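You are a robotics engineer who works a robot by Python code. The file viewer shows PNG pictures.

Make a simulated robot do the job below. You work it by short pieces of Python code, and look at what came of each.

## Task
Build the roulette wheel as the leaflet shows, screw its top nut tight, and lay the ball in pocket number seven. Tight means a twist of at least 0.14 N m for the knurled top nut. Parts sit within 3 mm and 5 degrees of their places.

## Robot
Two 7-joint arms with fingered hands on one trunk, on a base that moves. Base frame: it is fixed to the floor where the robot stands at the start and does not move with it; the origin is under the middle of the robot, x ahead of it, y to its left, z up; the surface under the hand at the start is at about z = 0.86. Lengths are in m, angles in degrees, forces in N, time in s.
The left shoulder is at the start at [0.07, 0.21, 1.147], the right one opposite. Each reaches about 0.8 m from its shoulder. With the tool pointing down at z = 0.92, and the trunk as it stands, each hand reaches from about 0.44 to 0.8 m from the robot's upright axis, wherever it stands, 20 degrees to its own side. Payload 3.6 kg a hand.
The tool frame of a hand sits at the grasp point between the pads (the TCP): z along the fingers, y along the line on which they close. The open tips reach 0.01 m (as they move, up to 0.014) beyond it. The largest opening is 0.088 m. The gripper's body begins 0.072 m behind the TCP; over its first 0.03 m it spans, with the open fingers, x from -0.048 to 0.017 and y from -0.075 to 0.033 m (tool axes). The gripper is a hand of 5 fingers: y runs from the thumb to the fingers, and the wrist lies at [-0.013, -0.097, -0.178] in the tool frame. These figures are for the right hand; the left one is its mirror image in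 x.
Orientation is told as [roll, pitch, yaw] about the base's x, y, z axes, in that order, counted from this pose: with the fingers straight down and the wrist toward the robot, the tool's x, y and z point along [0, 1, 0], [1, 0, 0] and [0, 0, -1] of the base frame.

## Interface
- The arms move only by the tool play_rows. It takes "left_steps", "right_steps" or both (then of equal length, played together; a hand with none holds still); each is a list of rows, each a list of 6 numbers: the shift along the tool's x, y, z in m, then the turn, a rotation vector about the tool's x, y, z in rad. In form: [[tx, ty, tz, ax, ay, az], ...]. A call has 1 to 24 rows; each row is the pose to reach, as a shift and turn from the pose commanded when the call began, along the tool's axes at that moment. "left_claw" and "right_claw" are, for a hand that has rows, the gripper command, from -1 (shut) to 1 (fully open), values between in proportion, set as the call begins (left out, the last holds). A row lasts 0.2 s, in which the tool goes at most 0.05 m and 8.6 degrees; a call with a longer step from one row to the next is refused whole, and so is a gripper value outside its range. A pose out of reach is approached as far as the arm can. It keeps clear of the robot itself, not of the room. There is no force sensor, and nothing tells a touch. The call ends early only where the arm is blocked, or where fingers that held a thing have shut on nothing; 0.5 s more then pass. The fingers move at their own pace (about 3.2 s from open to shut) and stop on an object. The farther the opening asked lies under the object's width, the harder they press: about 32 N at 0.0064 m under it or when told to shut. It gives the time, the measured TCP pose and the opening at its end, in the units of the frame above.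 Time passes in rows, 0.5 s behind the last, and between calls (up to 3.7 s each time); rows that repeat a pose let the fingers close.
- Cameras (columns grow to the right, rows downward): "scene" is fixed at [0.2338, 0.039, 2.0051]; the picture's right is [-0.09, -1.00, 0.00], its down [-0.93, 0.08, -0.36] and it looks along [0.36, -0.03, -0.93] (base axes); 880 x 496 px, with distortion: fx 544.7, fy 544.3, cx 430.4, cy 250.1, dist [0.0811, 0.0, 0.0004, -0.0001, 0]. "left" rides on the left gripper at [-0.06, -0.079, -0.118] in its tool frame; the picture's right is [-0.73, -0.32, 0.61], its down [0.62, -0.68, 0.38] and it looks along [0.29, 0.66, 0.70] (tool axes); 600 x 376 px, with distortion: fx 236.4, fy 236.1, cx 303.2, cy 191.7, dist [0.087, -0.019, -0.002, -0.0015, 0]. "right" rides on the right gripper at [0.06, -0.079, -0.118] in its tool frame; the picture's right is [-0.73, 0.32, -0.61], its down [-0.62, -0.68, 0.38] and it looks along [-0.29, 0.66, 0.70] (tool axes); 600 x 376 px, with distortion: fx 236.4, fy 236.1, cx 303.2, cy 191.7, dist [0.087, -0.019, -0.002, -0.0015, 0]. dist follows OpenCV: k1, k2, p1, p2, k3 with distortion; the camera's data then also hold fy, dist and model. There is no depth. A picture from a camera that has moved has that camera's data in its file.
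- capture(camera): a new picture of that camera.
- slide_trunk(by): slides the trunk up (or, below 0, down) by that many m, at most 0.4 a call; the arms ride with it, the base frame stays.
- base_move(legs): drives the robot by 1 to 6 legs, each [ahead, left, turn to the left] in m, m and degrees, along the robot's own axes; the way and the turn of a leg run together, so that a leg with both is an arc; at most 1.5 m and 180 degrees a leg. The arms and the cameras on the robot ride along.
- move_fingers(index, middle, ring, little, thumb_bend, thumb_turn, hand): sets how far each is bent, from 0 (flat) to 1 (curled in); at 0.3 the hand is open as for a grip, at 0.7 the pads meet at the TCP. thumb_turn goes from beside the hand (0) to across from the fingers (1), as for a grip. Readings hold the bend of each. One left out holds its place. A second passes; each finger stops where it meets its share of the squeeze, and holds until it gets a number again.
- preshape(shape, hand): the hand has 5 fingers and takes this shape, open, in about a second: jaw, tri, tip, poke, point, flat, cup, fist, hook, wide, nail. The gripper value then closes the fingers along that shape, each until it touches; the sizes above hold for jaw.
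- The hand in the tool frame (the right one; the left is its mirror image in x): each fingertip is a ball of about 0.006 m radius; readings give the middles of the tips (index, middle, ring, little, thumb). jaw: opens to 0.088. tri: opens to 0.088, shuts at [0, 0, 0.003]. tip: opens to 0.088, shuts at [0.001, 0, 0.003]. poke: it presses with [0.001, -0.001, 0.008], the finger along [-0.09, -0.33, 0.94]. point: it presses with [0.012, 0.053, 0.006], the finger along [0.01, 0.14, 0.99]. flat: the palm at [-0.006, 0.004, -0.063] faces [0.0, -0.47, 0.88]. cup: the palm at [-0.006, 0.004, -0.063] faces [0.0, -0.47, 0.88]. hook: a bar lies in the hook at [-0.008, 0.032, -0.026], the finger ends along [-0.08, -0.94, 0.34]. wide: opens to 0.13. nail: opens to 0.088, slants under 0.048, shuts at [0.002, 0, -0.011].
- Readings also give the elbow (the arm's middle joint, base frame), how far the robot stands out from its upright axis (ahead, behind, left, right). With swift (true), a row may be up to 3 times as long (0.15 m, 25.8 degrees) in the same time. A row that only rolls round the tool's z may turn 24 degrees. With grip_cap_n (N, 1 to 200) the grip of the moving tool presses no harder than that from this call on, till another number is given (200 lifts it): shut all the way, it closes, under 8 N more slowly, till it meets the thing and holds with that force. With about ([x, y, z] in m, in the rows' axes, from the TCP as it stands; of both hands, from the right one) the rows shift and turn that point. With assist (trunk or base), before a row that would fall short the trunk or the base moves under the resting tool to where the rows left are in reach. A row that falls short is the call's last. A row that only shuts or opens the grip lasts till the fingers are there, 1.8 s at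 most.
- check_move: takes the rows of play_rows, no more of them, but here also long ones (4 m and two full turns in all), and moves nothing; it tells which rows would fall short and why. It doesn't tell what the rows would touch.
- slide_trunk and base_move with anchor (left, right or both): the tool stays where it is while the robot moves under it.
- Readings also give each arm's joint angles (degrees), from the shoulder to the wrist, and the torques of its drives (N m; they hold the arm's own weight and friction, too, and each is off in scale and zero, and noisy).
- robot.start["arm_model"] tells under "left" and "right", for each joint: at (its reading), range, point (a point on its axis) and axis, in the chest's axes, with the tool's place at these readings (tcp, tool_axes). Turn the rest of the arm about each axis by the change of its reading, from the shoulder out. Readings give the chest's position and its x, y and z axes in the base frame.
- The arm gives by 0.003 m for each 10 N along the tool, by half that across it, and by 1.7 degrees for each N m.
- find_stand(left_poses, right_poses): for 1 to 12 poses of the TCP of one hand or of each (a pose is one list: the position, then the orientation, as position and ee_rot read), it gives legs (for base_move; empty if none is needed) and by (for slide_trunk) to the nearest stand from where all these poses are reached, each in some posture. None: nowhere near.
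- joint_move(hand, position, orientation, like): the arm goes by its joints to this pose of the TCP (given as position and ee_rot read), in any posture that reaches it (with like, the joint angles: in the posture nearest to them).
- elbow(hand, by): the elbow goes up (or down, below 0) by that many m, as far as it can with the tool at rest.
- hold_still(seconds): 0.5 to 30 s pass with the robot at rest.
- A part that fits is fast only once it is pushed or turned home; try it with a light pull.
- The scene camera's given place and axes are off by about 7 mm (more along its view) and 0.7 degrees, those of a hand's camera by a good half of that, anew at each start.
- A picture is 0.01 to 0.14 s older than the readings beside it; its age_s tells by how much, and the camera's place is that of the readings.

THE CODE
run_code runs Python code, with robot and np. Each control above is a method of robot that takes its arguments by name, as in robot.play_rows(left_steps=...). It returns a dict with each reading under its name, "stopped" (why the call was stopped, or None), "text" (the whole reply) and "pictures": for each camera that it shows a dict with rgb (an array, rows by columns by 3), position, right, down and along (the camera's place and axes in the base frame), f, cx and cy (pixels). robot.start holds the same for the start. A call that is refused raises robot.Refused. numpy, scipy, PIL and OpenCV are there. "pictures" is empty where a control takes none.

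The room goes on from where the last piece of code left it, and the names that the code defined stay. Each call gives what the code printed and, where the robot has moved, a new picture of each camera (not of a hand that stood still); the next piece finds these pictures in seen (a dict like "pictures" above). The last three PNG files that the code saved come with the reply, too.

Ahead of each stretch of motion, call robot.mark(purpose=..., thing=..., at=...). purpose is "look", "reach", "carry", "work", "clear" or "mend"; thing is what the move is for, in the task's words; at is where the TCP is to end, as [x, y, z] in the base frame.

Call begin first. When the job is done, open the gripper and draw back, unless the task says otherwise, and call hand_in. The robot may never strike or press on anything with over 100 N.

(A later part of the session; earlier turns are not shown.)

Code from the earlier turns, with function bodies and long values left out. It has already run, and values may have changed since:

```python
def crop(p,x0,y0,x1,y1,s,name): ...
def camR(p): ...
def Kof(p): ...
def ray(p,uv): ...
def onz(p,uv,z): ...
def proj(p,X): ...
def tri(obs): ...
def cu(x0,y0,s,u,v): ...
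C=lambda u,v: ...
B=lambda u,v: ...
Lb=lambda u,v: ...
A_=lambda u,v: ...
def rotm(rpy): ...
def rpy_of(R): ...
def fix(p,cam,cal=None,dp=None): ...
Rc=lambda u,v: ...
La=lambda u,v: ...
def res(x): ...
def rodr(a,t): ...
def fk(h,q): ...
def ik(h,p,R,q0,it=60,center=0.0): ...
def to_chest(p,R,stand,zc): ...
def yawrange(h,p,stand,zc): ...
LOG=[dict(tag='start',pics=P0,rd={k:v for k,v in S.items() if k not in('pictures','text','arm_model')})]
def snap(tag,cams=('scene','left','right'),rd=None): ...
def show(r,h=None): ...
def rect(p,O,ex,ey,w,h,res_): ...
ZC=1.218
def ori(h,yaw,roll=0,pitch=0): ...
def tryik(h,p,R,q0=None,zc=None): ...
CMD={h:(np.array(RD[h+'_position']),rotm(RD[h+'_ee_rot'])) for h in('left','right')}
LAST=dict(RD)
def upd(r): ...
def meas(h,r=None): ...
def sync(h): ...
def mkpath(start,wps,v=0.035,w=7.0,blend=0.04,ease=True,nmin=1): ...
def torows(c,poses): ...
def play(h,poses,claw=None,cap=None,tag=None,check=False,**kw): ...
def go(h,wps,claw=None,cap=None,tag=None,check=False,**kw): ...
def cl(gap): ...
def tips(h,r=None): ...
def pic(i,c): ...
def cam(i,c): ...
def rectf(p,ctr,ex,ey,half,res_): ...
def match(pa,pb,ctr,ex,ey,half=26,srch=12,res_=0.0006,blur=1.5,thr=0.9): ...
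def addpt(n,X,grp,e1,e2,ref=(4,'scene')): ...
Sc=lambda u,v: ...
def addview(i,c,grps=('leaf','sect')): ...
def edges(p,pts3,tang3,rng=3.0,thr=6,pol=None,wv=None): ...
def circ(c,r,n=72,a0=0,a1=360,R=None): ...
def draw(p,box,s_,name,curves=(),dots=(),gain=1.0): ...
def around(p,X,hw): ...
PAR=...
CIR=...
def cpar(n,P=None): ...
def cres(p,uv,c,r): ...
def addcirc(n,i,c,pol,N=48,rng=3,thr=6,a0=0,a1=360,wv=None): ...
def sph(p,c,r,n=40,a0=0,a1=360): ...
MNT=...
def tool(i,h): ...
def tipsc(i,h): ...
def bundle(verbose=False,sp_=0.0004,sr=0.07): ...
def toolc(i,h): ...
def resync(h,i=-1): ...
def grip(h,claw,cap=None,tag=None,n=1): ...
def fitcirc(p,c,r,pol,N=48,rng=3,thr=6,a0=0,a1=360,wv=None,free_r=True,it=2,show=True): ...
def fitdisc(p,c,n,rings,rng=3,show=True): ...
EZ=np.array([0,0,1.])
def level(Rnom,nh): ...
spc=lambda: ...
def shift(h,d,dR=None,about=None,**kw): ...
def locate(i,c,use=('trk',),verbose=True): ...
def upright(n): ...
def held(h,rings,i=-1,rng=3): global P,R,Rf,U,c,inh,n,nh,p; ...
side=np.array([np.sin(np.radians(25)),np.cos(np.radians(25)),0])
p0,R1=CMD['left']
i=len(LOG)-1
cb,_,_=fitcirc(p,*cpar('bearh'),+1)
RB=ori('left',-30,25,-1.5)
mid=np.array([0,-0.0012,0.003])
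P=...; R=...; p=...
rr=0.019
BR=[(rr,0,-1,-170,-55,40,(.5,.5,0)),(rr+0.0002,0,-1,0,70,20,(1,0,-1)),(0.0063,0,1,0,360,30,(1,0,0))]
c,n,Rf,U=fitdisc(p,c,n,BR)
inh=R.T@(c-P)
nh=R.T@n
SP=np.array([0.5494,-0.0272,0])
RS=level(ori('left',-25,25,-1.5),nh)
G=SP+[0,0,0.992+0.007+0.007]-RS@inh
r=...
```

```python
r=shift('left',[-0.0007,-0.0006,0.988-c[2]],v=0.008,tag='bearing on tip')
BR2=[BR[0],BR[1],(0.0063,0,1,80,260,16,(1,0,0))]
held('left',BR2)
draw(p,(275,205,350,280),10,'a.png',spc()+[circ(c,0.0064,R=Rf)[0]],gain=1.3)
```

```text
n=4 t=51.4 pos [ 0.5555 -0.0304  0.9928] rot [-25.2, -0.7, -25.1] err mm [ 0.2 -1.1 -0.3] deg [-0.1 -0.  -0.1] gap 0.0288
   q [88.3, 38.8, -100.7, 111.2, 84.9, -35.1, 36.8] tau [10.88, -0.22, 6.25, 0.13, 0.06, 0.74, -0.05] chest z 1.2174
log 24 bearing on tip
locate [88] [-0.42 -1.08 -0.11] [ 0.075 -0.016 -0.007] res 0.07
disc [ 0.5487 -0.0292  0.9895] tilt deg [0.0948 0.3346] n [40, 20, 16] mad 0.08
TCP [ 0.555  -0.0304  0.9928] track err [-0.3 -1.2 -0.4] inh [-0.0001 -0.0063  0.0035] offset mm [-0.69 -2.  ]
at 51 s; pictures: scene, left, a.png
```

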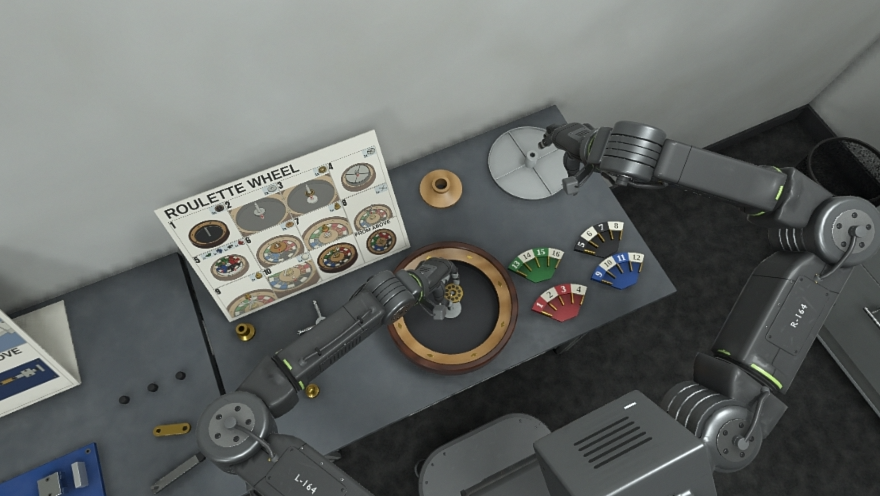

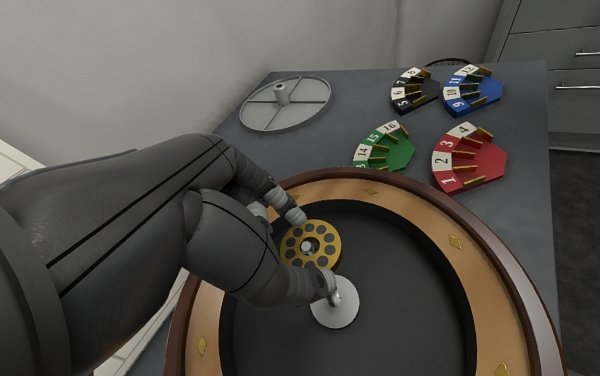

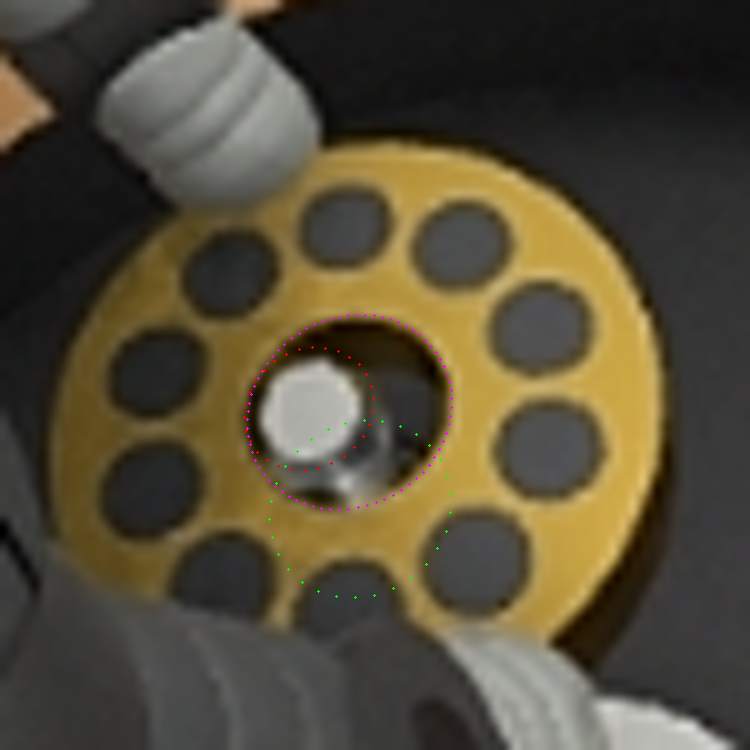

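```python
p0,R1=CMD['left']; d=np.array([0.0007,0.002,0])
r=play('left',[(p0+d+[0,0,-0.0005],R1),(p0+d+[0,0,-0.002],R1),(p0+d+[0,0,-0.0045],R1),(p0+d+[0,0,-0.0085],R1)],tag='bearing shoulder')
BR2=[BR[0],(0.0192,0,-1,25,80,14,(1,0,-1)),(0.0063,0,1,90,240,16,(1,0,0))]
held('left',BR2)
draw(p,(275,205,350,280),10,'a.png',spc()+[circ(c,0.0064,R=Rf)[0]],gain=1.3)
```

```text
n=4 t=52.5 pos [ 0.5565 -0.0276  0.9847] rot [-25.2, -0.7, -25.1] err mm [ 0.5 -0.3  0.1] deg [-0.1 -0.  -0.1] gap 0.0288
   q [87.3, 39.0, -101.0, 110.5, 84.6, -34.5, 35.8] tau [10.91, 0.12, 6.06, 0.08, 0.0, 0.7, -0.09] chest z 1.2174
log 25 bearing shoulder
locate [87] [ 0.05 -0.2   0.8 ] [ 0.021  0.023 -0.018] res 0.09
disc [ 0.5494 -0.0263  0.9809] tilt deg [2.1166 5.287 ] n [40, 13, 16] mad 0.06
TCP [ 0.5558 -0.0272  0.9841] track err [-0.2  0.  -0.5] inh [-0.0003 -0.0062  0.0036] offset mm [0.03 0.91]
at 52 s; pictures: scene, left, a.png
```

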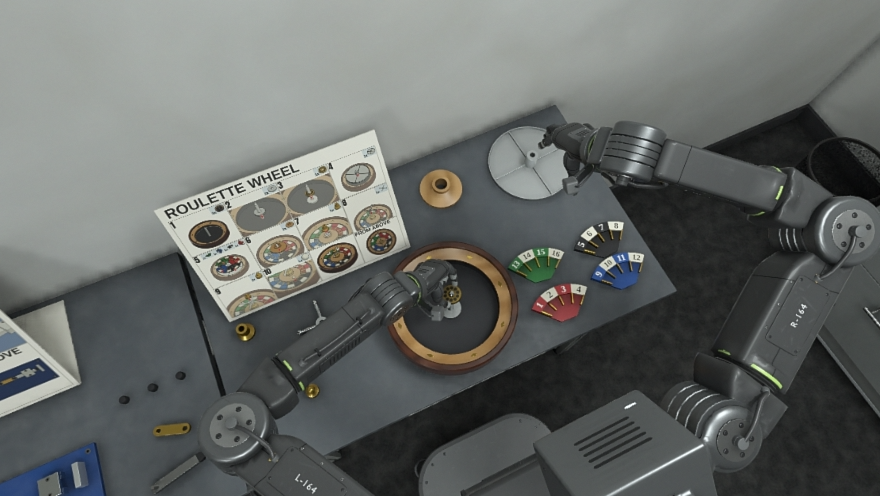

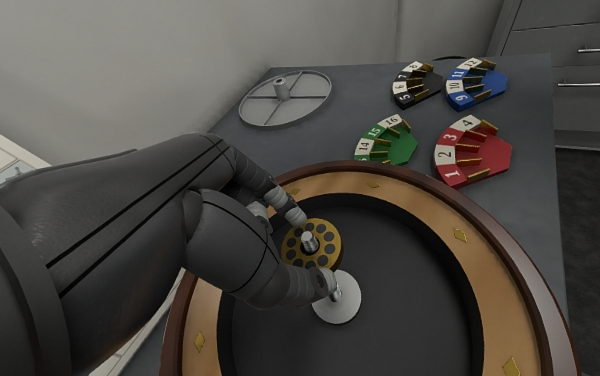

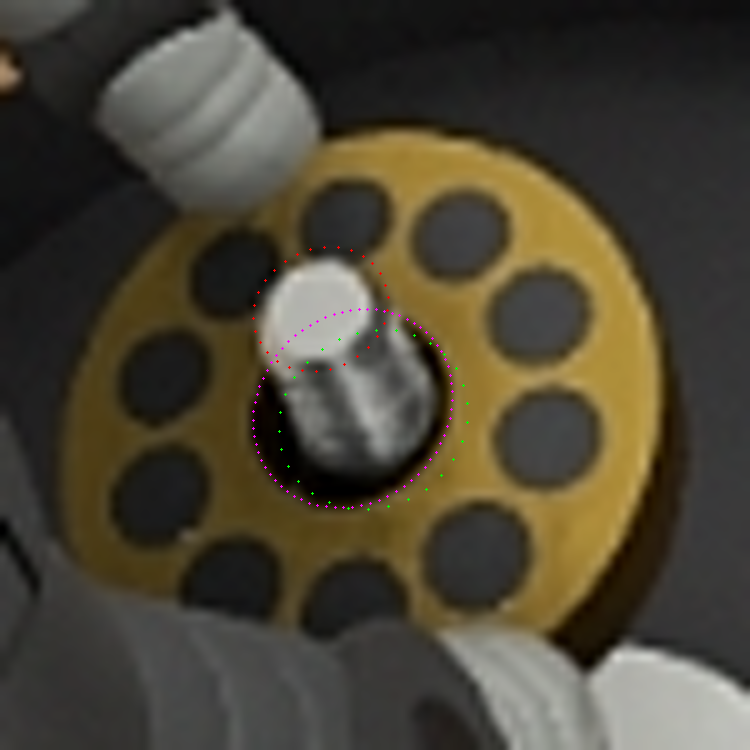

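```python
p0,R1=CMD['left']; d=np.array([-0.0001,-0.0008,0])
r=go('left',[(p0+d+[0,0,-0.003],R1),(p0+d+[0,0,0.888-c[2]],R1)],v=0.009,tag='bearing bottom')
nh=R.T@EZ
held('left',BR2)
draw(p,(265,195,365,300),9,'a.png',spc()+[circ(c,0.019,R=Rf)[0]],gain=1.3)
```

```text
n=12 t=55.2 pos [ 0.5561 -0.029   0.8925] rot [-25.3, -0.6, -25.2] err mm [ 0.2 -0.9  0.8] deg [-0.2  0.1 -0.2] gap 0.0288
   q [78.4, 35.5, -106.7, 103.2, 77.1, -25.3, 34.1] tau [10.93, 0.11, 4.76, 0.68, 0.07, 0.37, -0.12] chest z 1.2169
log 26 bearing bottom
locate [70] [ 0.53 -1.31  1.2 ] [ 0.073  0.091 -0.056] res 0.08
disc [ 0.5498 -0.0269  0.8883] tilt deg [-0.148  1.017] n [28, 14, 16] mad 0.10
TCP [ 0.5559 -0.0281  0.8911] track err [ 0.  -0.  -0.7] inh [-0.0002 -0.0061  0.0031] offset mm [0.36 0.27]
at 55 s; pictures: scene, left, a.png
```

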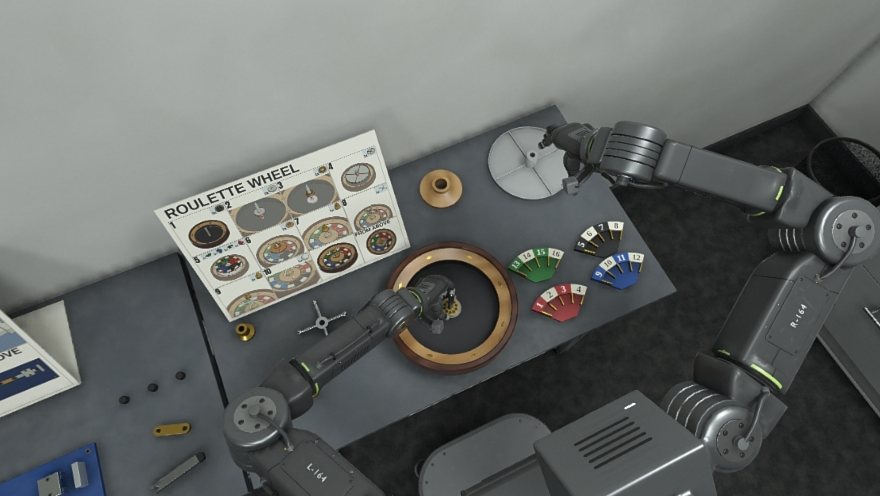

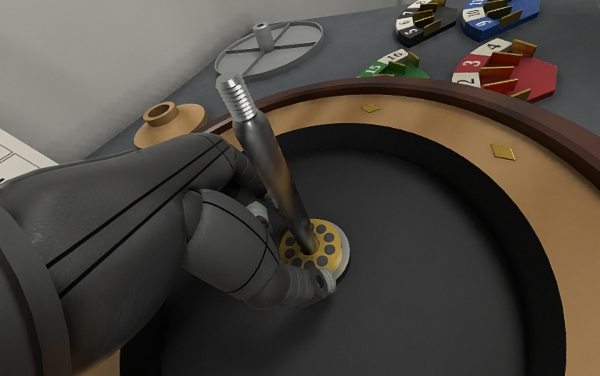

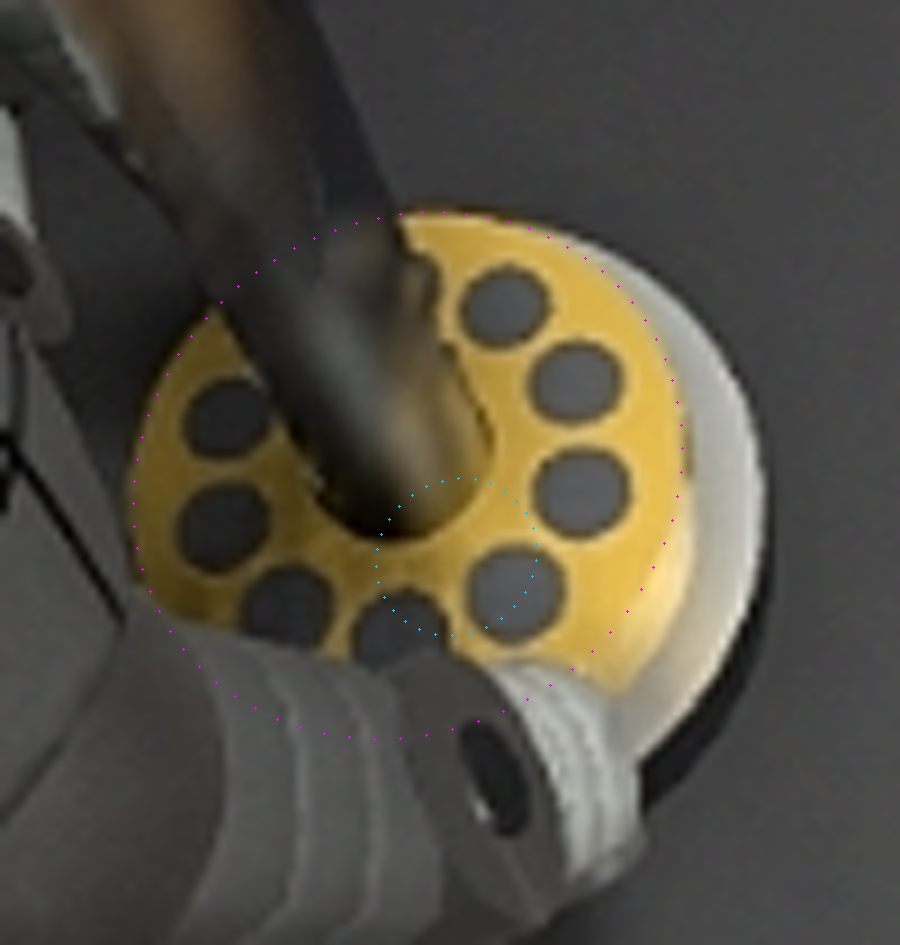

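```python
PARK=np.array([0.52,0.195,1.0])
robot.mark(purpose='clear',thing='bearing',at=PARK.tolist())
r=grip('left',cl(0.052))
p0,R1=CMD['left']
r=go('left',[(p0+[0,0,0.014],R1),(p0+side*0.04+[0,0,0.085],R1),(PARK,ori('left',-25,25))],v=0.03,tag='left parked')
i=len(LOG)-1
addview(i,'left'); addcirc('trk',i,'left',+1,N=90,rng=4,thr=15,wv=(1,0,-1))
locate(i,'left'); p=cam(i,'left')
draw(p,around(p,SP+[0,0,0.89],40),12,'a.png',[circ(SP+[0,0,0.8868],0.019)[0],circ(SP+[0,0,0.8798],0.023)[0],circ(SP+[0,0,0.8728],0.023)[0]],gain=1.6)
# rotor geometry
RO=np.array([0.8965,-0.2562,0])
rc_=lambda RO,z0=0.8597:[circ(RO+[0,0,z0+0.041],0.013,30)[0],circ(RO+[0,0,z0+0.010],0.100,120)[0],circ(RO+[0,0,z0],0.100,120)[0],circ(RO+[0,0,z0+0.004],0.013,30)[0]]
draw(cam(26,'left'),(205,12,335,92),10,'b.png',rc_(RO),gain=1.3)
draw(cam(1,'right'),(235,170,335,280),10,'c.png',rc_(RO),gain=1.1)
```

```text
n=1 t=56.7 pos [ 0.5564 -0.0279  0.8915] rot [-25.2, -0.7, -25.2] err mm [ 0.5  0.2 -0.2] deg [-0.1 -0.  -0.2] gap 0.0558
   q [78.4, 35.4, -106.8, 103.1, 77.0, -25.3, 34.2] tau [11.18, 0.81, 5.75, 1.01, 0.05, 0.63, -0.05] chest z 1.2169
n=12 t=60.3 pos [0.521  0.1948 0.9991] rot [-25.0, -0.2, -25.0] err mm [ 1.  -0.2 -0.9] deg [-0.1 -0.2  0. ] gap 0.0536
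   q [81.9, 64.8, -90.4, 98.8, 119.2, -51.4, -15.5] tau [9.13, 0.85, 5.9, 0.54, 0.27, 0.44, -0.05] chest z 1.2172
log 27 left parked
view 27 left 32
trk 27 left 85 mean -0.27 sd 0.47
locate [173] [-0.54 -0.14 -0.71] [ 0.042  0.028 -0.065] res 0.06
at 60 s; pictures: scene, left, a.png, b.png, c.png
```

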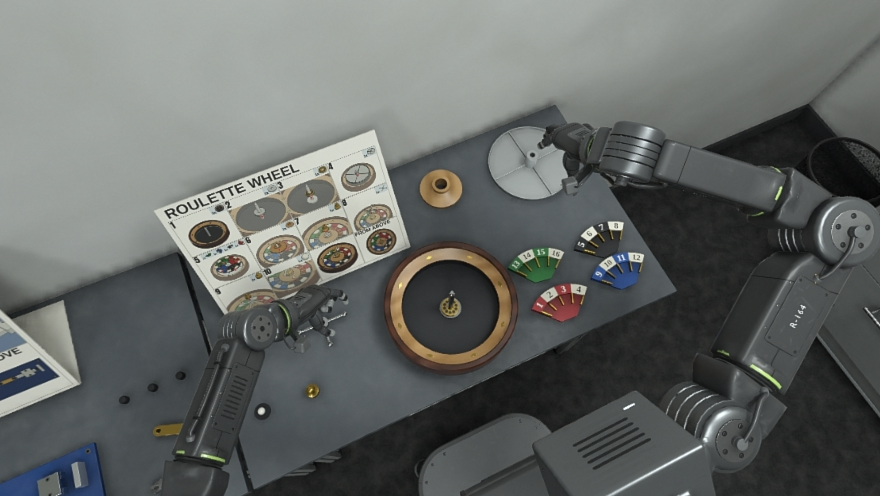

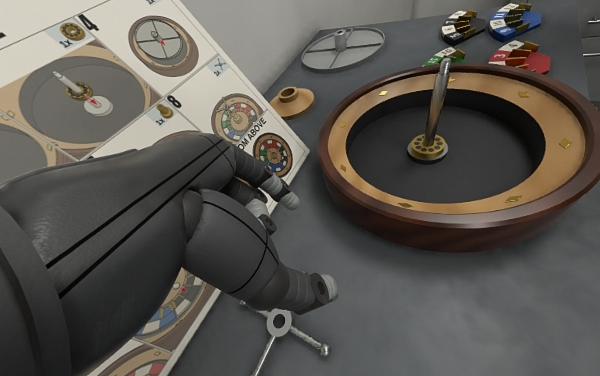

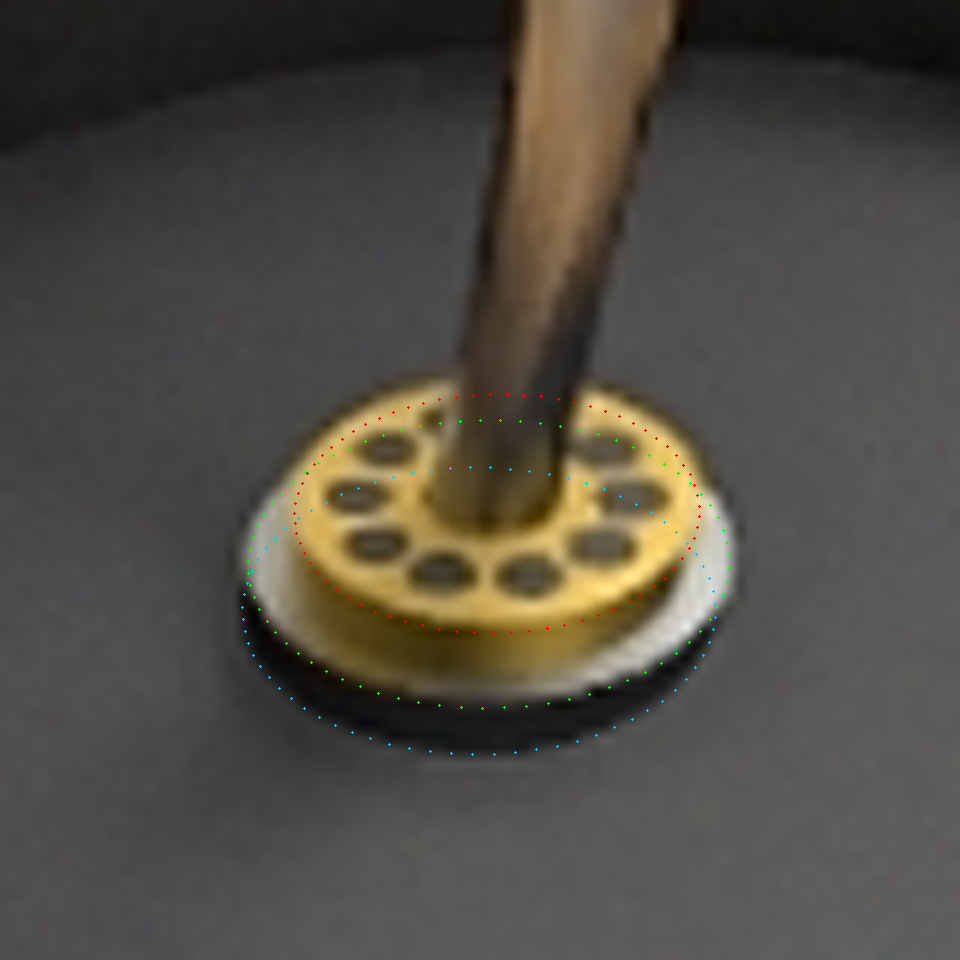

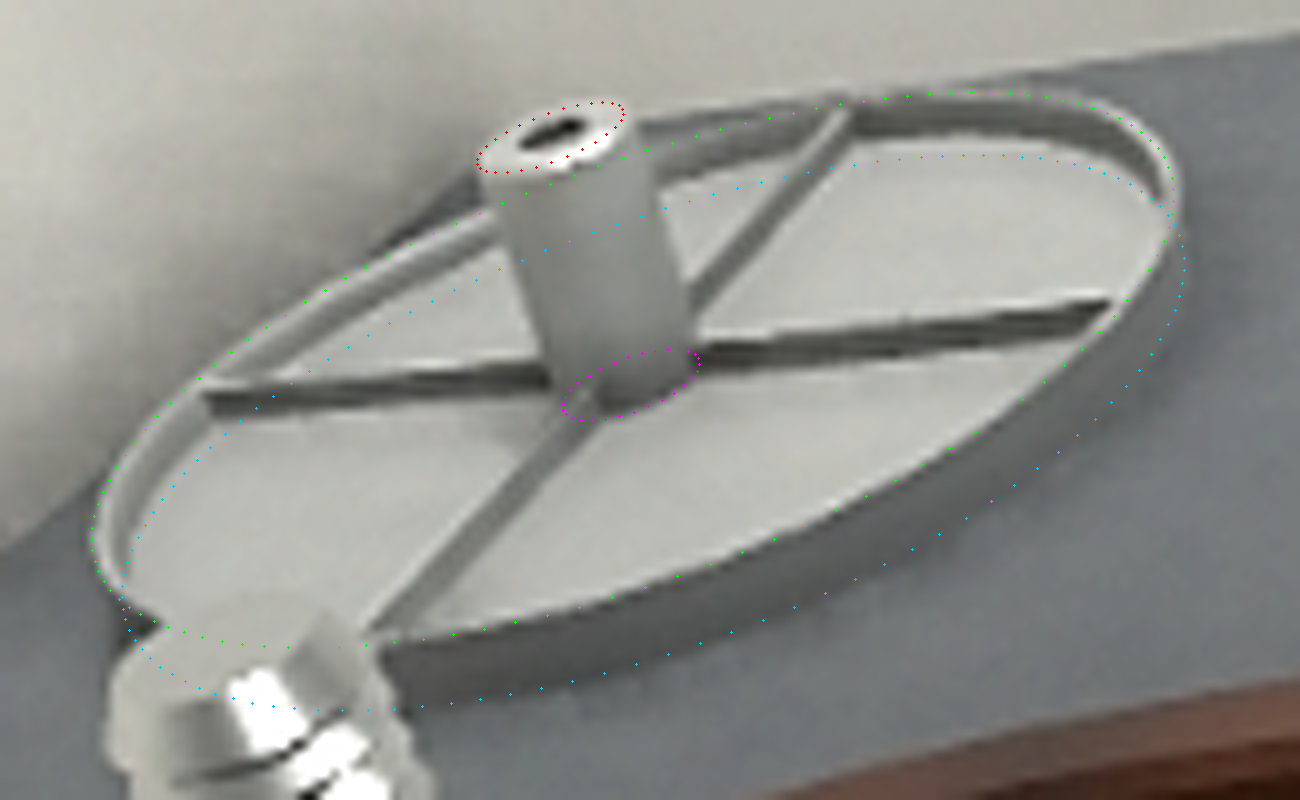

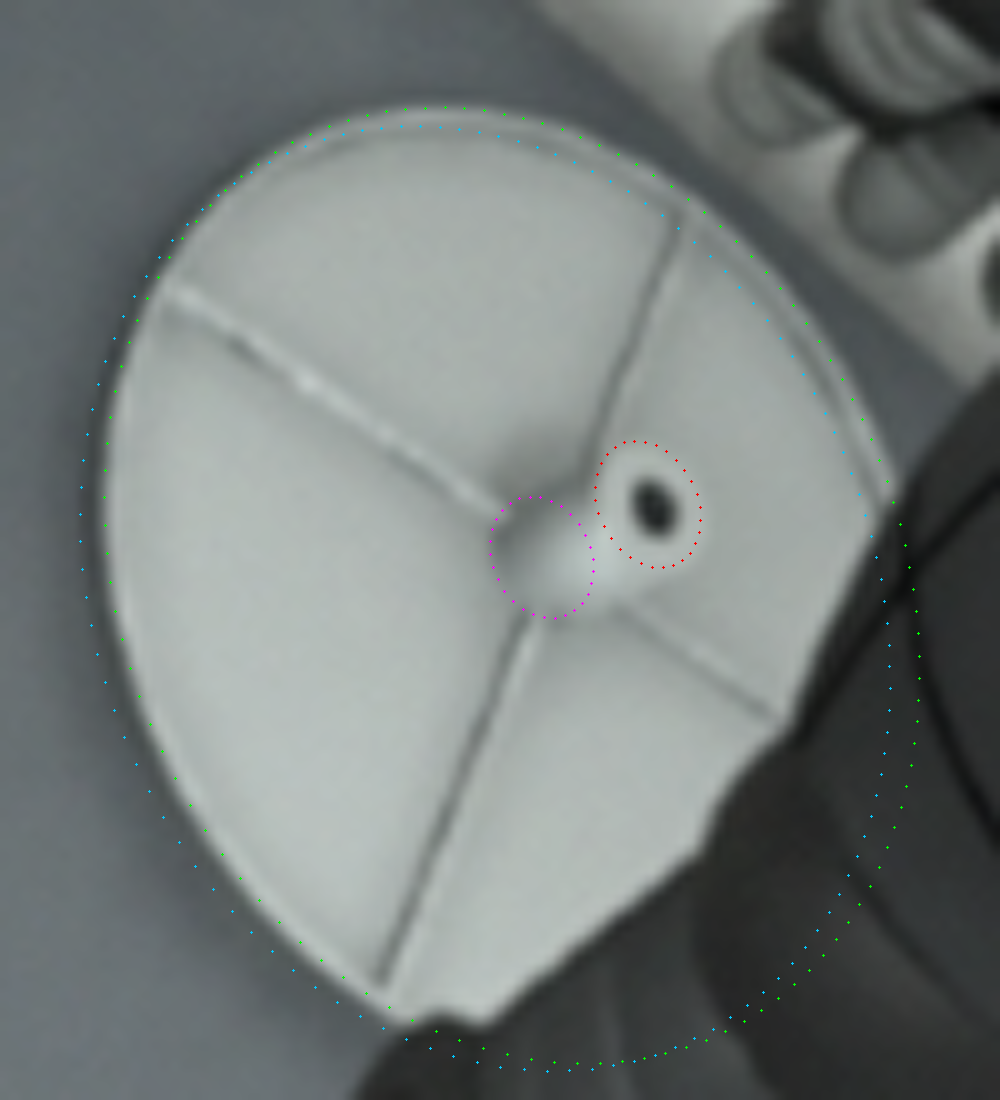

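```python
q=cam(0,'scene')
E=onz(q,[C(556,90),C(778,145),C(726,338),C(505,275)],0.868)-RO
print('rib angles',np.degrees(np.arctan2(E[:,1],E[:,0]))%90)
E=onz(q,[C(398,588),C(520,695),C(531,857),C(416,979),C(241,982),C(118,862),C(121,701),C(236,591)],0.908)-SP
print('diamonds',np.degrees(np.arctan2(E[:,1],E[:,0]))%45)
qn=np.array(LAST['right_joint angles'])
for tgt,yaw in[((0.85,-0.25,1.02),12),((0.89,-0.255,0.97),12)]:
    qe,e=tryik('right',tgt,ori('right',yaw,25),q0=[85,45,-85,70,70,-50,20]); print(qe,e)
    for t in np.linspace(0,1,9):
        pp,RR,PJ,Ax=fk('right',qn+(np.array(qe)-qn)*t); print('  u,v,z',np.round(pp+[0.069,-0.194,ZC],3),'cam',np.round(pp+RR@MNT['right'][0]+[0.069,-0.194,ZC],3))
for yaw in(5,10,15): print(yaw,tryik('right',(0.8965,-0.2562,0.89),ori('right',yaw,25),q0=[85,45,-85,70,70,-50,20]))
for yaw in(5,10,15,40,60,90,95,100): print(yaw,tryik('right',SP+[0,0,1.035],ori('right',yaw,25)),tryik('right',SP+[0,0,0.92],ori('right',yaw,25)))
```

```text
rib angles [22.4874 21.474  22.6469 23.3528]
diamonds [17.96   17.87   17.9059 18.0311 17.894  17.8019 18.2745 18.2695]
[77, 56, -77, 73, 88, -46, 30] 0.0
  u,v,z [ 0.58  -0.43   1.206] cam [ 0.5   -0.37   1.324]
  u,v,z [ 0.571 -0.343  1.214] cam [ 0.532 -0.364  1.361]
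  u,v,z [ 0.586 -0.294  1.271] cam [ 0.583 -0.399  1.384]
  u,v,z [ 0.638 -0.305  1.333] cam [ 0.637 -0.456  1.362]
  u,v,z [ 0.712 -0.367  1.351] cam [ 0.668 -0.505  1.297]
  u,v,z [ 0.774 -0.449  1.304] cam [ 0.666 -0.521  1.221]
  u,v,z [ 0.797 -0.511  1.207] cam [ 0.648 -0.51   1.171]
  u,v,z [ 0.776 -0.533  1.101] cam [ 0.637 -0.496  1.156]
  u,v,z [ 0.724 -0.515  1.024] cam [ 0.645 -0.501  1.155]
[73, 46, -75, 53, 95, -44, 14] 0.0
  u,v,z [ 0.58  -0.43   1.206] cam [ 0.5   -0.37   1.324]
  u,v,z [ 0.579 -0.343  1.215] cam [ 0.54  -0.365  1.363]
  u,v,z [ 0.605 -0.295  1.275] cam [ 0.601 -0.401  1.387]
  u,v,z [ 0.67  -0.311  1.337] cam [ 0.663 -0.463  1.364]
  u,v,z [ 0.753 -0.384  1.349] cam [ 0.702 -0.518  1.294]
  u,v,z [ 0.819 -0.475  1.289] cam [ 0.706 -0.54   1.207]
  u,v,z [ 0.84  -0.542  1.175] cam [ 0.69  -0.53   1.142]
  u,v,z [ 0.812 -0.559  1.055] cam [ 0.677 -0.513  1.113]
  u,v,z [ 0.759 -0.53   0.972] cam [ 0.681 -0.516  1.104]
5 ([65, 41, -75, 45, 93, -34, 17], 0.0)
10 ([65, 39, -72, 39, 100, -37, 3], 0.0)
15 ([66, 35, -69, 31, 106, -42, -10], 0.0)
5 ([98, 34, -104, 132, 44, -77, 130], 0.0) ([58, 35, -87, 125, 18, -80, 114], 0.0001)
10 ([88, 38, -94, 132, 42, -77, 118], 0.0) ([42, 34, -69, 125, 16, -80, 95], 0.0001)
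15 ([79, 39, -84, 132, 42, -77, 107], 0.0001) ([42, 36, -68, 125, 19, -75, 91], 0.0)
40 ([65, 43, -68, 125, 57, -65, 67], 0.0) ([48, 41, -70, 118, 42, -55, 62], 0.0)
60 ([69, 43, -71, 116, 79, -57, 37], 0.0) ([56, 42, -75, 110, 69, -47, 30], 0.0)
90 ([76, 36, -76, 99, 109, -64, -7], 0.0) ([64, 34, -79, 93, 103, -57, -17], 0.0)
95 ([77, 35, -77, 96, 113, -66, -13], 0.0) ([65, 33, -80, 89, 107, -60, -23], 0.0)
100 ([78, 33, -79, 93, 116, -69, -19], 0.0) ([66, 31, -82, 86, 110, -63, -29], 0.0)
at 60 s; pictures: none, as the robot has not moved
```

```python
RR_=ori('right',-10,25)
robot.mark(purpose='reach',thing='rotor (wheel disc)',at=[0.8965,-0.256,0.893])
r=upd(robot.preshape(shape='tri',hand='right')); print(r['right_fingertips'])
tgt=[0.83,-0.25,1.03]; Rt=ori('right',0,25)
qe,e=tryik('right',tgt,Rt,q0=[85,50,-90,80,70,-45,45]); print(qe,e)
r=upd(robot.joint_move(hand='right',position=tgt,orientation=rpy_of(Rt).tolist(),like=[float(x) for x in qe])); show(r,'right')
snap('right to rotor',rd=r); resync('right'); print(CMD['right'][0])
if not r['stopped']:
    r=go('right',[(RO+[-0.003,0,0.96],RR_),(RO+[0,0,0.922],RR_)],claw=cl(0.046),v=0.025,tag='over rotor')
    print(r['right_fingertips'])
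```

```text
[[0.0075, 0.0488, 0.0019], [-0.0072, 0.0503, 0.0031], [-0.0204, -0.0054, -0.0427], [-0.0304, -0.0067, -0.0473], [-0.0007, -0.0501, 0.0014]]
[83, 61, -86, 87, 72, -46, 60] 0.0
stopped: None clock 65.1
right [0.8306, -0.2509, 1.0299] [24.8, 0.1, 0.0] gap 0.0864 q [80.9, 61.4, -82.5, 87.7, 70.7, -47.8, 59.6] tau [15.74, 1.37, 7.62, 1.0, -0.24, 0.42, 0.08]
log 28 right to rotor
[ 0.8296 -0.2492  1.0307]
n=7 t=67.0 pos [ 0.8969 -0.2576  0.9228] rot [25.4, -0.2, -10.0] err mm [ 0.4 -1.4  0.8] deg [ 0.4 -0.3  0. ] gap 0.0446
   q [70.6, 47.9, -82.8, 63.0, 64.0, -35.8, 63.4] tau [18.33, 2.41, 6.26, 1.25, -0.28, 0.46, 0.08] chest z 1.2181
log 29 over rotor
[[0.0065, 0.029, 0.0032], [-0.0073, 0.0288, 0.0028], [-0.0207, -0.0064, -0.0461], [-0.0309, -0.0068, -0.0522], [-0.0004, -0.0295, 0.0024]]
at 67 s; pictures: scene, right
```

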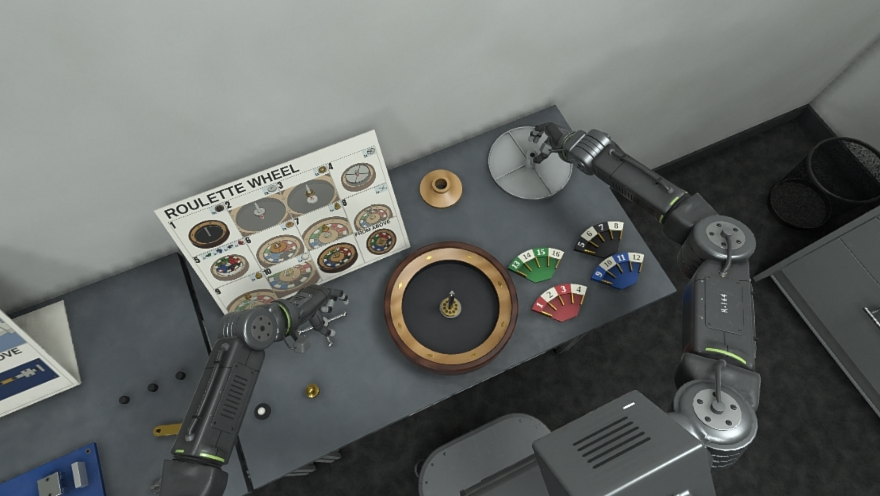

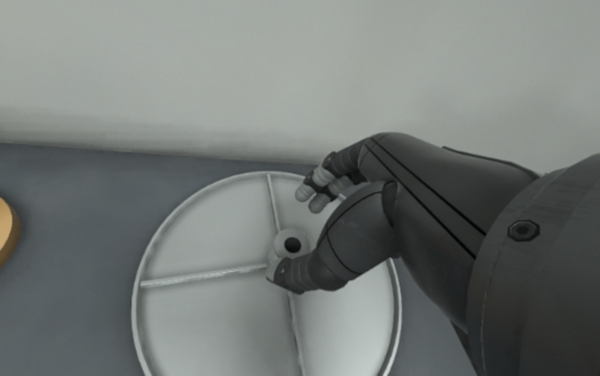

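```python
PAR.update(rot_x=0.8965,rot_y=-0.2562,rot_z=0.8702,rot_r=0.1005,hub_z=0.9007,hubh_r=0.0064)
CIR.update(rot=('rot','rot','rot'),hubh=('rot','hub','hubh'))
addcirc('hubh',29,'right',1,N=24,rng=4); addcirc('hubh',0,'scene',1,N=12,rng=2); addcirc('hubh',1,'right',1,N=12,rng=2); addcirc('hubh',2,'right',1,N=12,rng=2); addcirc('hubh',28,'right',1,N=12,rng=2.5)
addcirc('rot',29,'right',-1,a0=-15,a1=100,N=40,rng=3); addcirc('rot',0,'scene',-1,a0=-110,a1=70,N=40,rng=2,thr=12); addcirc('rot',1,'right',-1,a0=-50,a1=60,N=20,rng=2,thr=8)
addcirc('rot',13,'left',-1,a0=-110,a1=40,N=30,rng=1.5,thr=8)
addcirc('coneh',28,'right',1,N=16,rng=2.5,thr=10)
bundle(True)
RO=np.array([PAR['rot_x'],PAR['rot_y'],0])
rc_=lambda c,Rf=np.eye(3):[circ(c,0.0135,40,R=Rf)[0],circ(c+Rf[:,2]*(PAR['rot_z']-PAR['hub_z']),PAR['rot_r'],160,R=Rf)[0],circ(c-Rf[:,2]*0.037,0.098,160,R=Rf)[0],circ(c-Rf[:,2]*0.037,0.0135,30,R=Rf)[0]]
draw(cam(29,'right'),(120,150,420,376),4.5,'a.png',rc_(RO+[0,0,PAR['hub_z']]),gain=1.2)
draw(cam(28,'right'),(0,0,600,376),2,'b.png',rc_(RO+[0,0,PAR['hub_z']]),gain=1.2)
print(toolc(29,'right')[0])
```

```text
hubh 29 right 17 mean -0.42 sd 2.54
hubh 0 scene 12 mean -0.26 sd 0.52
hubh 1 right 12 mean -0.51 sd 0.50
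hubh 2 right 12 mean -0.53 sd 0.39
hubh 28 right 12 mean -0.42 sd 0.68
rot 29 right 23 mean -2.11 sd 1.10
rot 0 scene 35 mean 0.20 sd 0.69
rot 1 right 16 mean 0.24 sd 0.42
rot 13 left 25 mean 0.38 sd 0.37
coneh 28 right 16 mean -0.03 sd 0.86
scene [-3.7  -5.   -8.45] [0.745 0.041 0.323] +- [0.93 1.05 0.79] [0.051 0.048 0.043]
left [3.26 1.24 4.39] [-0.195 -0.144 -0.316] +- [0.35 0.38 0.47] [0.037 0.045 0.046]
right [ 0.3   4.84 -3.7 ] [-0.02  -0.093 -0.258] +- [0.47 0.44 0.59] [0.066 0.06  0.055]
{'bowl_x': '0.5484+-0.4', 'bowl_y': '-0.0269+-0.3', 'trk_z': '0.9010+-0.5', 'trk_r': '0.1035+-0.1', 'cone_x': '0.8454+-0.5', 'cone_y': '-0.0370+-0.4', 'coneh_z': '0.8896+-0.6', 'coneh_r': '0.0143+-0.1', 'wash_x': '0.3162+-0.4', 'wash_y': '0.2687+-0.4', 'wash_z': '0.8669+-0.6', 'wash_r': '0.0232+-0.1', 'washh_r': '0.0063+-0.1', 'bear_x': '0.4016+-0.4', 'bear_y': '0.1345+-0.4', 'bear_z': '0.8673+-0.5', 'bear_r': '0.0192+-0.2', 'bearh_r': '0.0062+-0.2', 'rot_x': '0.8947+-0.8', 'rot_y': '-0.2574+-0.5', 'rot_z': '0.8713+-0.8', 'rot_r': '0.1002+-0.4', 'leaf_a': '-0.0072+-0.8', 'leaf_b': '-0.0029+-0.8', 'leaf_c': '-0.0011+-0.5', 'sect_z': '0.8715+-0.6', 'hub_z': '0.9015+-0.8', 'hubh_r': '0.0060+-0.2'}
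(0, 'left') 130 0.00 0.03 | (0, 'right') 22 0.01 0.05 | (1, 'left') 150 -0.00 0.03 | (1, 'right') 18 -0.02 0.04 | (2, 'left') 176 -0.00 0.03 | (2, 'right') 38 0.00 0.05 | (3, 'left') 182 0.00 0.03 | (4, 'left') 76 -0.00 0.04 | (4, 'scene') 246 -0.00 0.04 | (5, 'left') 54 0.00 0.05 | (6, 'left') 38 -0.00 0.04 | (13, 'left') 30 0.01 0.04 | (20, 'left') 28 -0.01 0.05 | (27, 'left') 64 0.00 0.05 | ('trk', 4, 'scene') 90 -0.09 0.08 | ('coneh', 4, 'scene') 16 -0.05 0.14 | ('trk', 0, 'left') 45 0.02 0.11 | ('coneh', 0, 'left') 16 0.04 0.07 | ('trk', 1, 'left') 27 -0.00 0.09 | ('coneh', 1, 'left') 15 0.08 0.09 | ('trk', 2, 'left') 29 -0.08 0.09 | ('coneh', 2, 'left') 16 0.08 0.05 | ('trk', 3, 'left') 29 -0.05 0.10 | ('coneh', 3, 'left') 16 0.08 0.11 | ('trk', 0, 'right') 52 -0.17 0.07 | ('coneh', 0, 'right') 16 -0.17 0.13 | ('trk', 1, 'right') 27 -0.02 0.08 | ('coneh', 1, 'right') 16 -0.13 0.04 | ('trk', 2, 'right') 30 -0.05 0.07 | ('coneh', 2, 'right') 16 -0.15 0.09 | ('wash', 4, 'left') 48 0.05 0.11 | ('washh', 4, 'left') 20 -0.07 0.13 | ('washh', 4, 'scene') 12 -0.03 0.07 | ('bear', 4, 'left') 30 -0.08 0.11 | ('bearh', 4, 'left') 16 -0.01 0.09 | ('bear', 4, 'scene') 30 0.37 0.09 | ('wash', 4, 'scene') 30 -0.18 0.15 | ('wash', 5, 'left') 48 -0.02 0.12 | ('washh', 5, 'left') 20 0.01 0.05 | ('bearh', 5, 'left') 16 0.02 0.09 | ('bearh', 6, 'left') 16 -0.00 0.09 | ('trk', 13, 'left') 47 0.10 0.14 | ('trk', 27, 'left') 85 -0.00 0.08 | ('hubh', 29, 'right') 17 0.15 0.07 | ('hubh', 0, 'scene') 12 -0.09 0.08 | ('hubh', 1, 'right') 12 -0.30 0.07 | ('hubh', 2, 'right') 12 -0.31 0.12 | ('hubh', 28, 'right') 12 -0.11 0.06 | ('rot', 29, 'right') 23 -0.05 0.06 | ('rot', 0, 'scene') 35 0.14 0.12 | ('rot', 1, 'right') 16 0.20 0.12 | ('rot', 13, 'left') 25 -0.08 0.10 | ('coneh', 28, 'right') 16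 -0.02 0.08 | 
(27, 'left') [-0.48 -0.56 -0.78] [0.   0.04 0.01]
(28, 'right') [0.27 0.19 0.08] [-0.04  0.06  0.03]
(29, 'right') [ 0.07 -0.93 -0.05] [ 0.08 -0.02  0.02]
[ 0.8955 -0.2574  0.9229]
at 67 s; pictures: a.png, b.png
```

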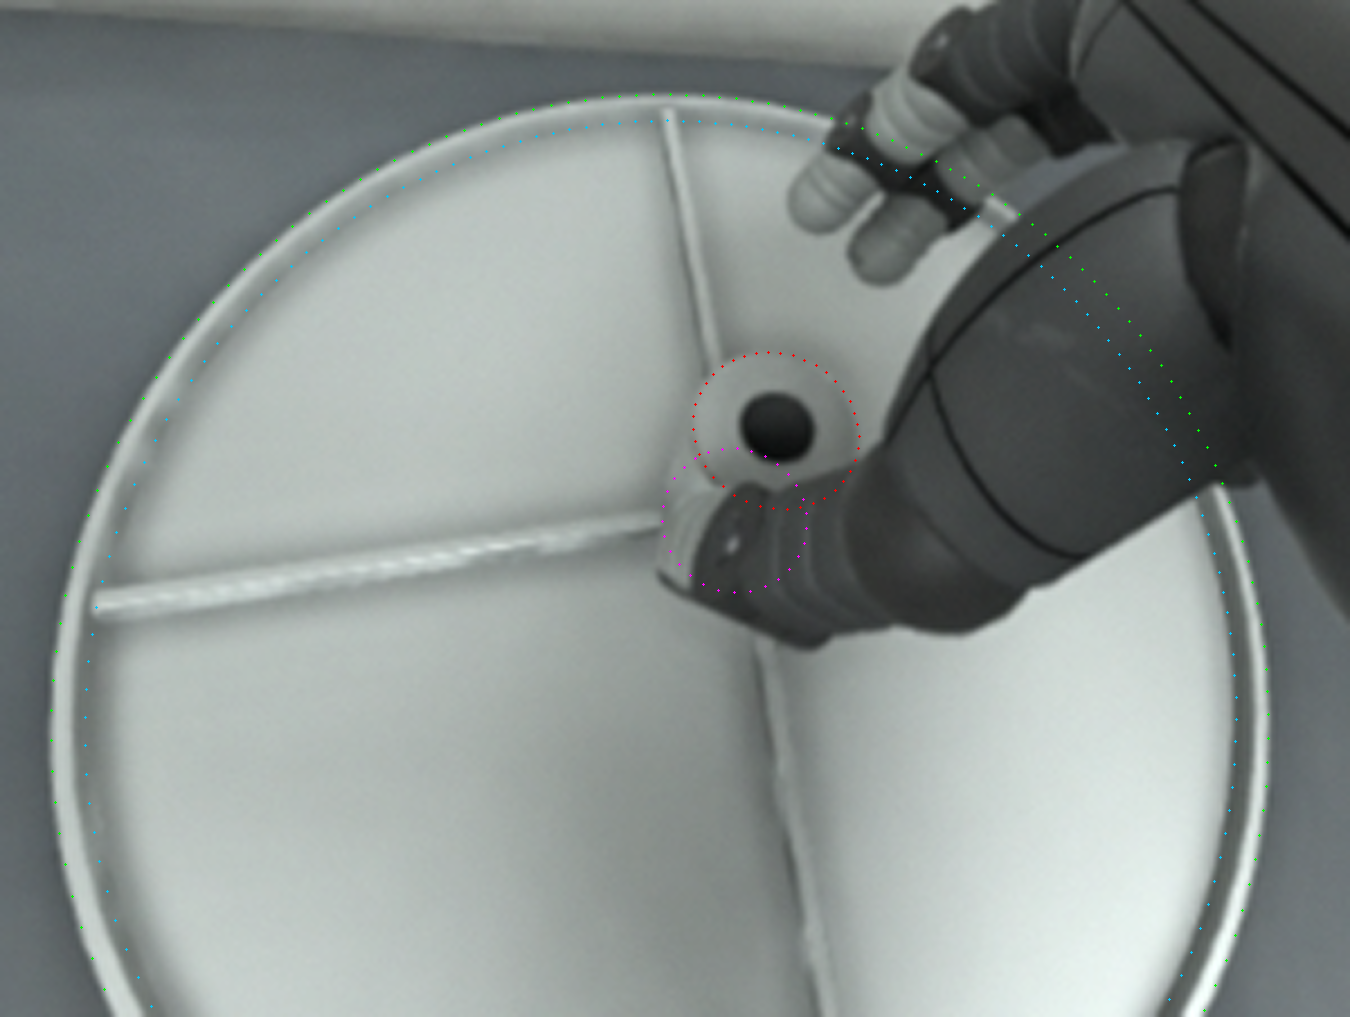

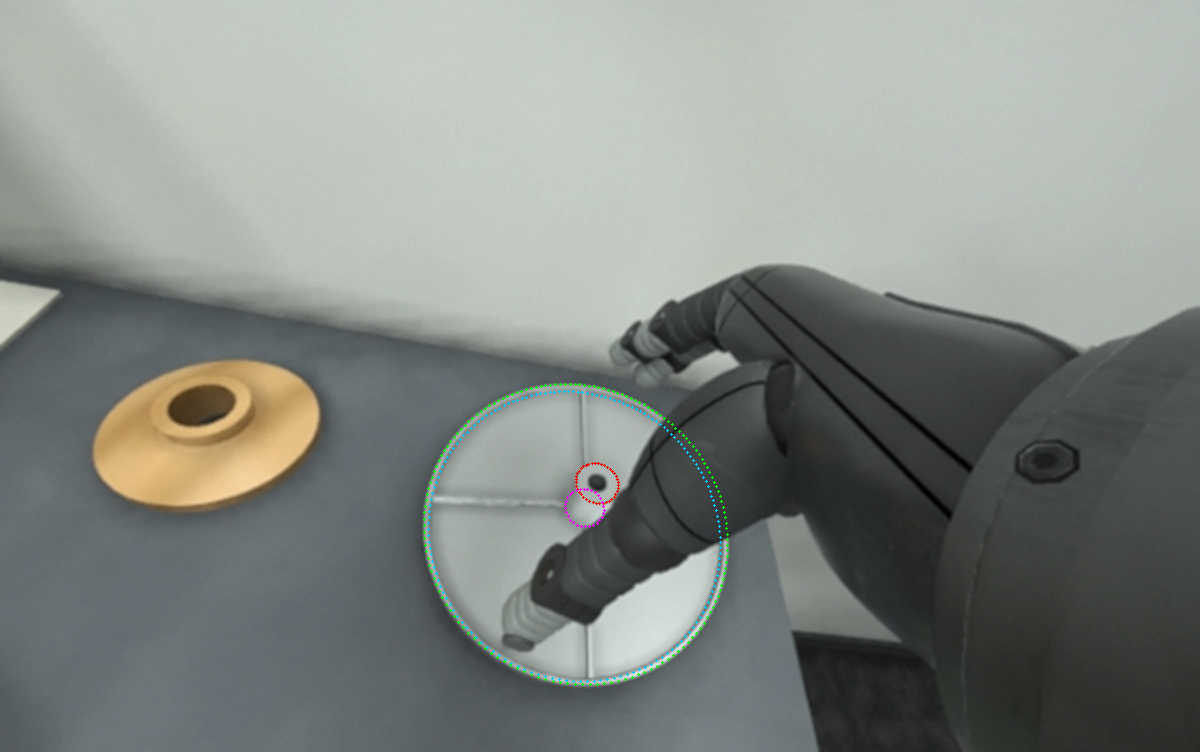

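```python
SP=np.array([PAR['bowl_x'],PAR['bowl_y']-0.0002,0])
resync('right',29)
mid=np.array([-0.0004,-0.0005,0.003])
G=RO+[0,0,0.889]-RR_@mid
r=go('right',[(G,RR_)],v=0.014,claw=cl(0.040))
r=grip('right',-1,cap=15,tag='rotor gripped'); print(r['right_fingertips'])
robot.mark(purpose='carry',thing='rotor onto the spindle',at=[0.549,-0.027,0.921])
r=shift('right',[0,0,0.03],v=0.01,tag='rotor lifted'); print(r['right_fingertips'])
dzr=PAR['rot_z']-PAR['hub_z']
RRG=lambda y:[(PAR['rot_r'],dzr,-1,y+5,y+115,50,None),(PAR['rot_r'],dzr,-1,y-120,y-85,20,None),(0.0062,0,1,0,360,24,None)]
for i in(-2,-1):
    P,R=toolc(i,'right'); p=cam(i,'right')
    c,n,Rf,U=fitdisc(p,RO+[0,0,PAR['hub_z']] if i==-2 else P+R@inh,[0,0,1],RRG(-10),rng=4); inh=R.T@(c-P); nh=R.T@n; print(P,inh)
draw(p,(90,130,440,376),4,'a.png',rc_(c,Rf),U,gain=1.2)
```

```text
n=4 t=68.1 pos [ 0.897  -0.2573  0.8906] rot [24.8, -0.2, -10.0] err mm [ 2.   1.1 -1.3] deg [-0.2 -0.2 -0. ] gap 0.0388
   q [67.7, 45.2, -82.7, 58.4, 63.6, -32.7, 62.1] tau [18.65, 1.88, 5.88, 0.64, -0.26, 0.47, 0.07] chest z 1.2181
n=1 t=70.1 pos [ 0.8969 -0.2568  0.8901] rot [24.8, -0.3, -10.0] err mm [ 1.9  1.6 -1.8] deg [-0.2 -0.3 -0. ] gap 0.0181
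   q [67.7, 45.2, -82.7, 58.4, 63.6, -32.6, 62.2] tau [17.69, 2.98, 5.04, 0.25, -0.24, 0.02, 0.0] chest z 1.2159
log 30 rotor gripped
[[0.0076, 0.0104, 0.0036], [-0.0075, 0.0152, 0.0031], [-0.0213, -0.0058, -0.0504], [-0.0294, -0.0073, -0.0567], [0.0012, -0.019, 0.0016]]
n=5 t=72.0 pos [ 0.8981 -0.2586  0.9197] rot [24.8, -0.2, -10.0] err mm [ 3.1 -0.2 -2.2] deg [-0.2 -0.2 -0. ] gap 0.0169
   q [71.3, 47.5, -84.3, 62.3, 64.2, -35.6, 63.6] tau [23.84, 2.11, 8.48, 1.35, -0.28, 0.9, 0.14] chest z 1.2173
log 31 rotor lifted
[[0.0074, 0.0096, 0.0029], [-0.0065, 0.0136, 0.0028], [-0.0211, -0.0039, -0.0552], [-0.0311, -0.0055, -0.0583], [-0.0004, -0.0185, 0.0021]]
disc [ 0.8955 -0.2573  0.9009] tilt deg [ 0.1005 -0.0506] n [50, 15, 24] mad 0.05
[ 0.8971 -0.2562  0.8907] [ 0.003  -0.0013 -0.0098]
disc [ 0.8958 -0.2607  0.9284] tilt deg [-0.3095 -5.015 ] n [50, 15, 24] mad 0.07
[ 0.8978 -0.2571  0.92  ] [-0.     -0.0013 -0.0092]
at 72 s; pictures: scene, right, a.png
```

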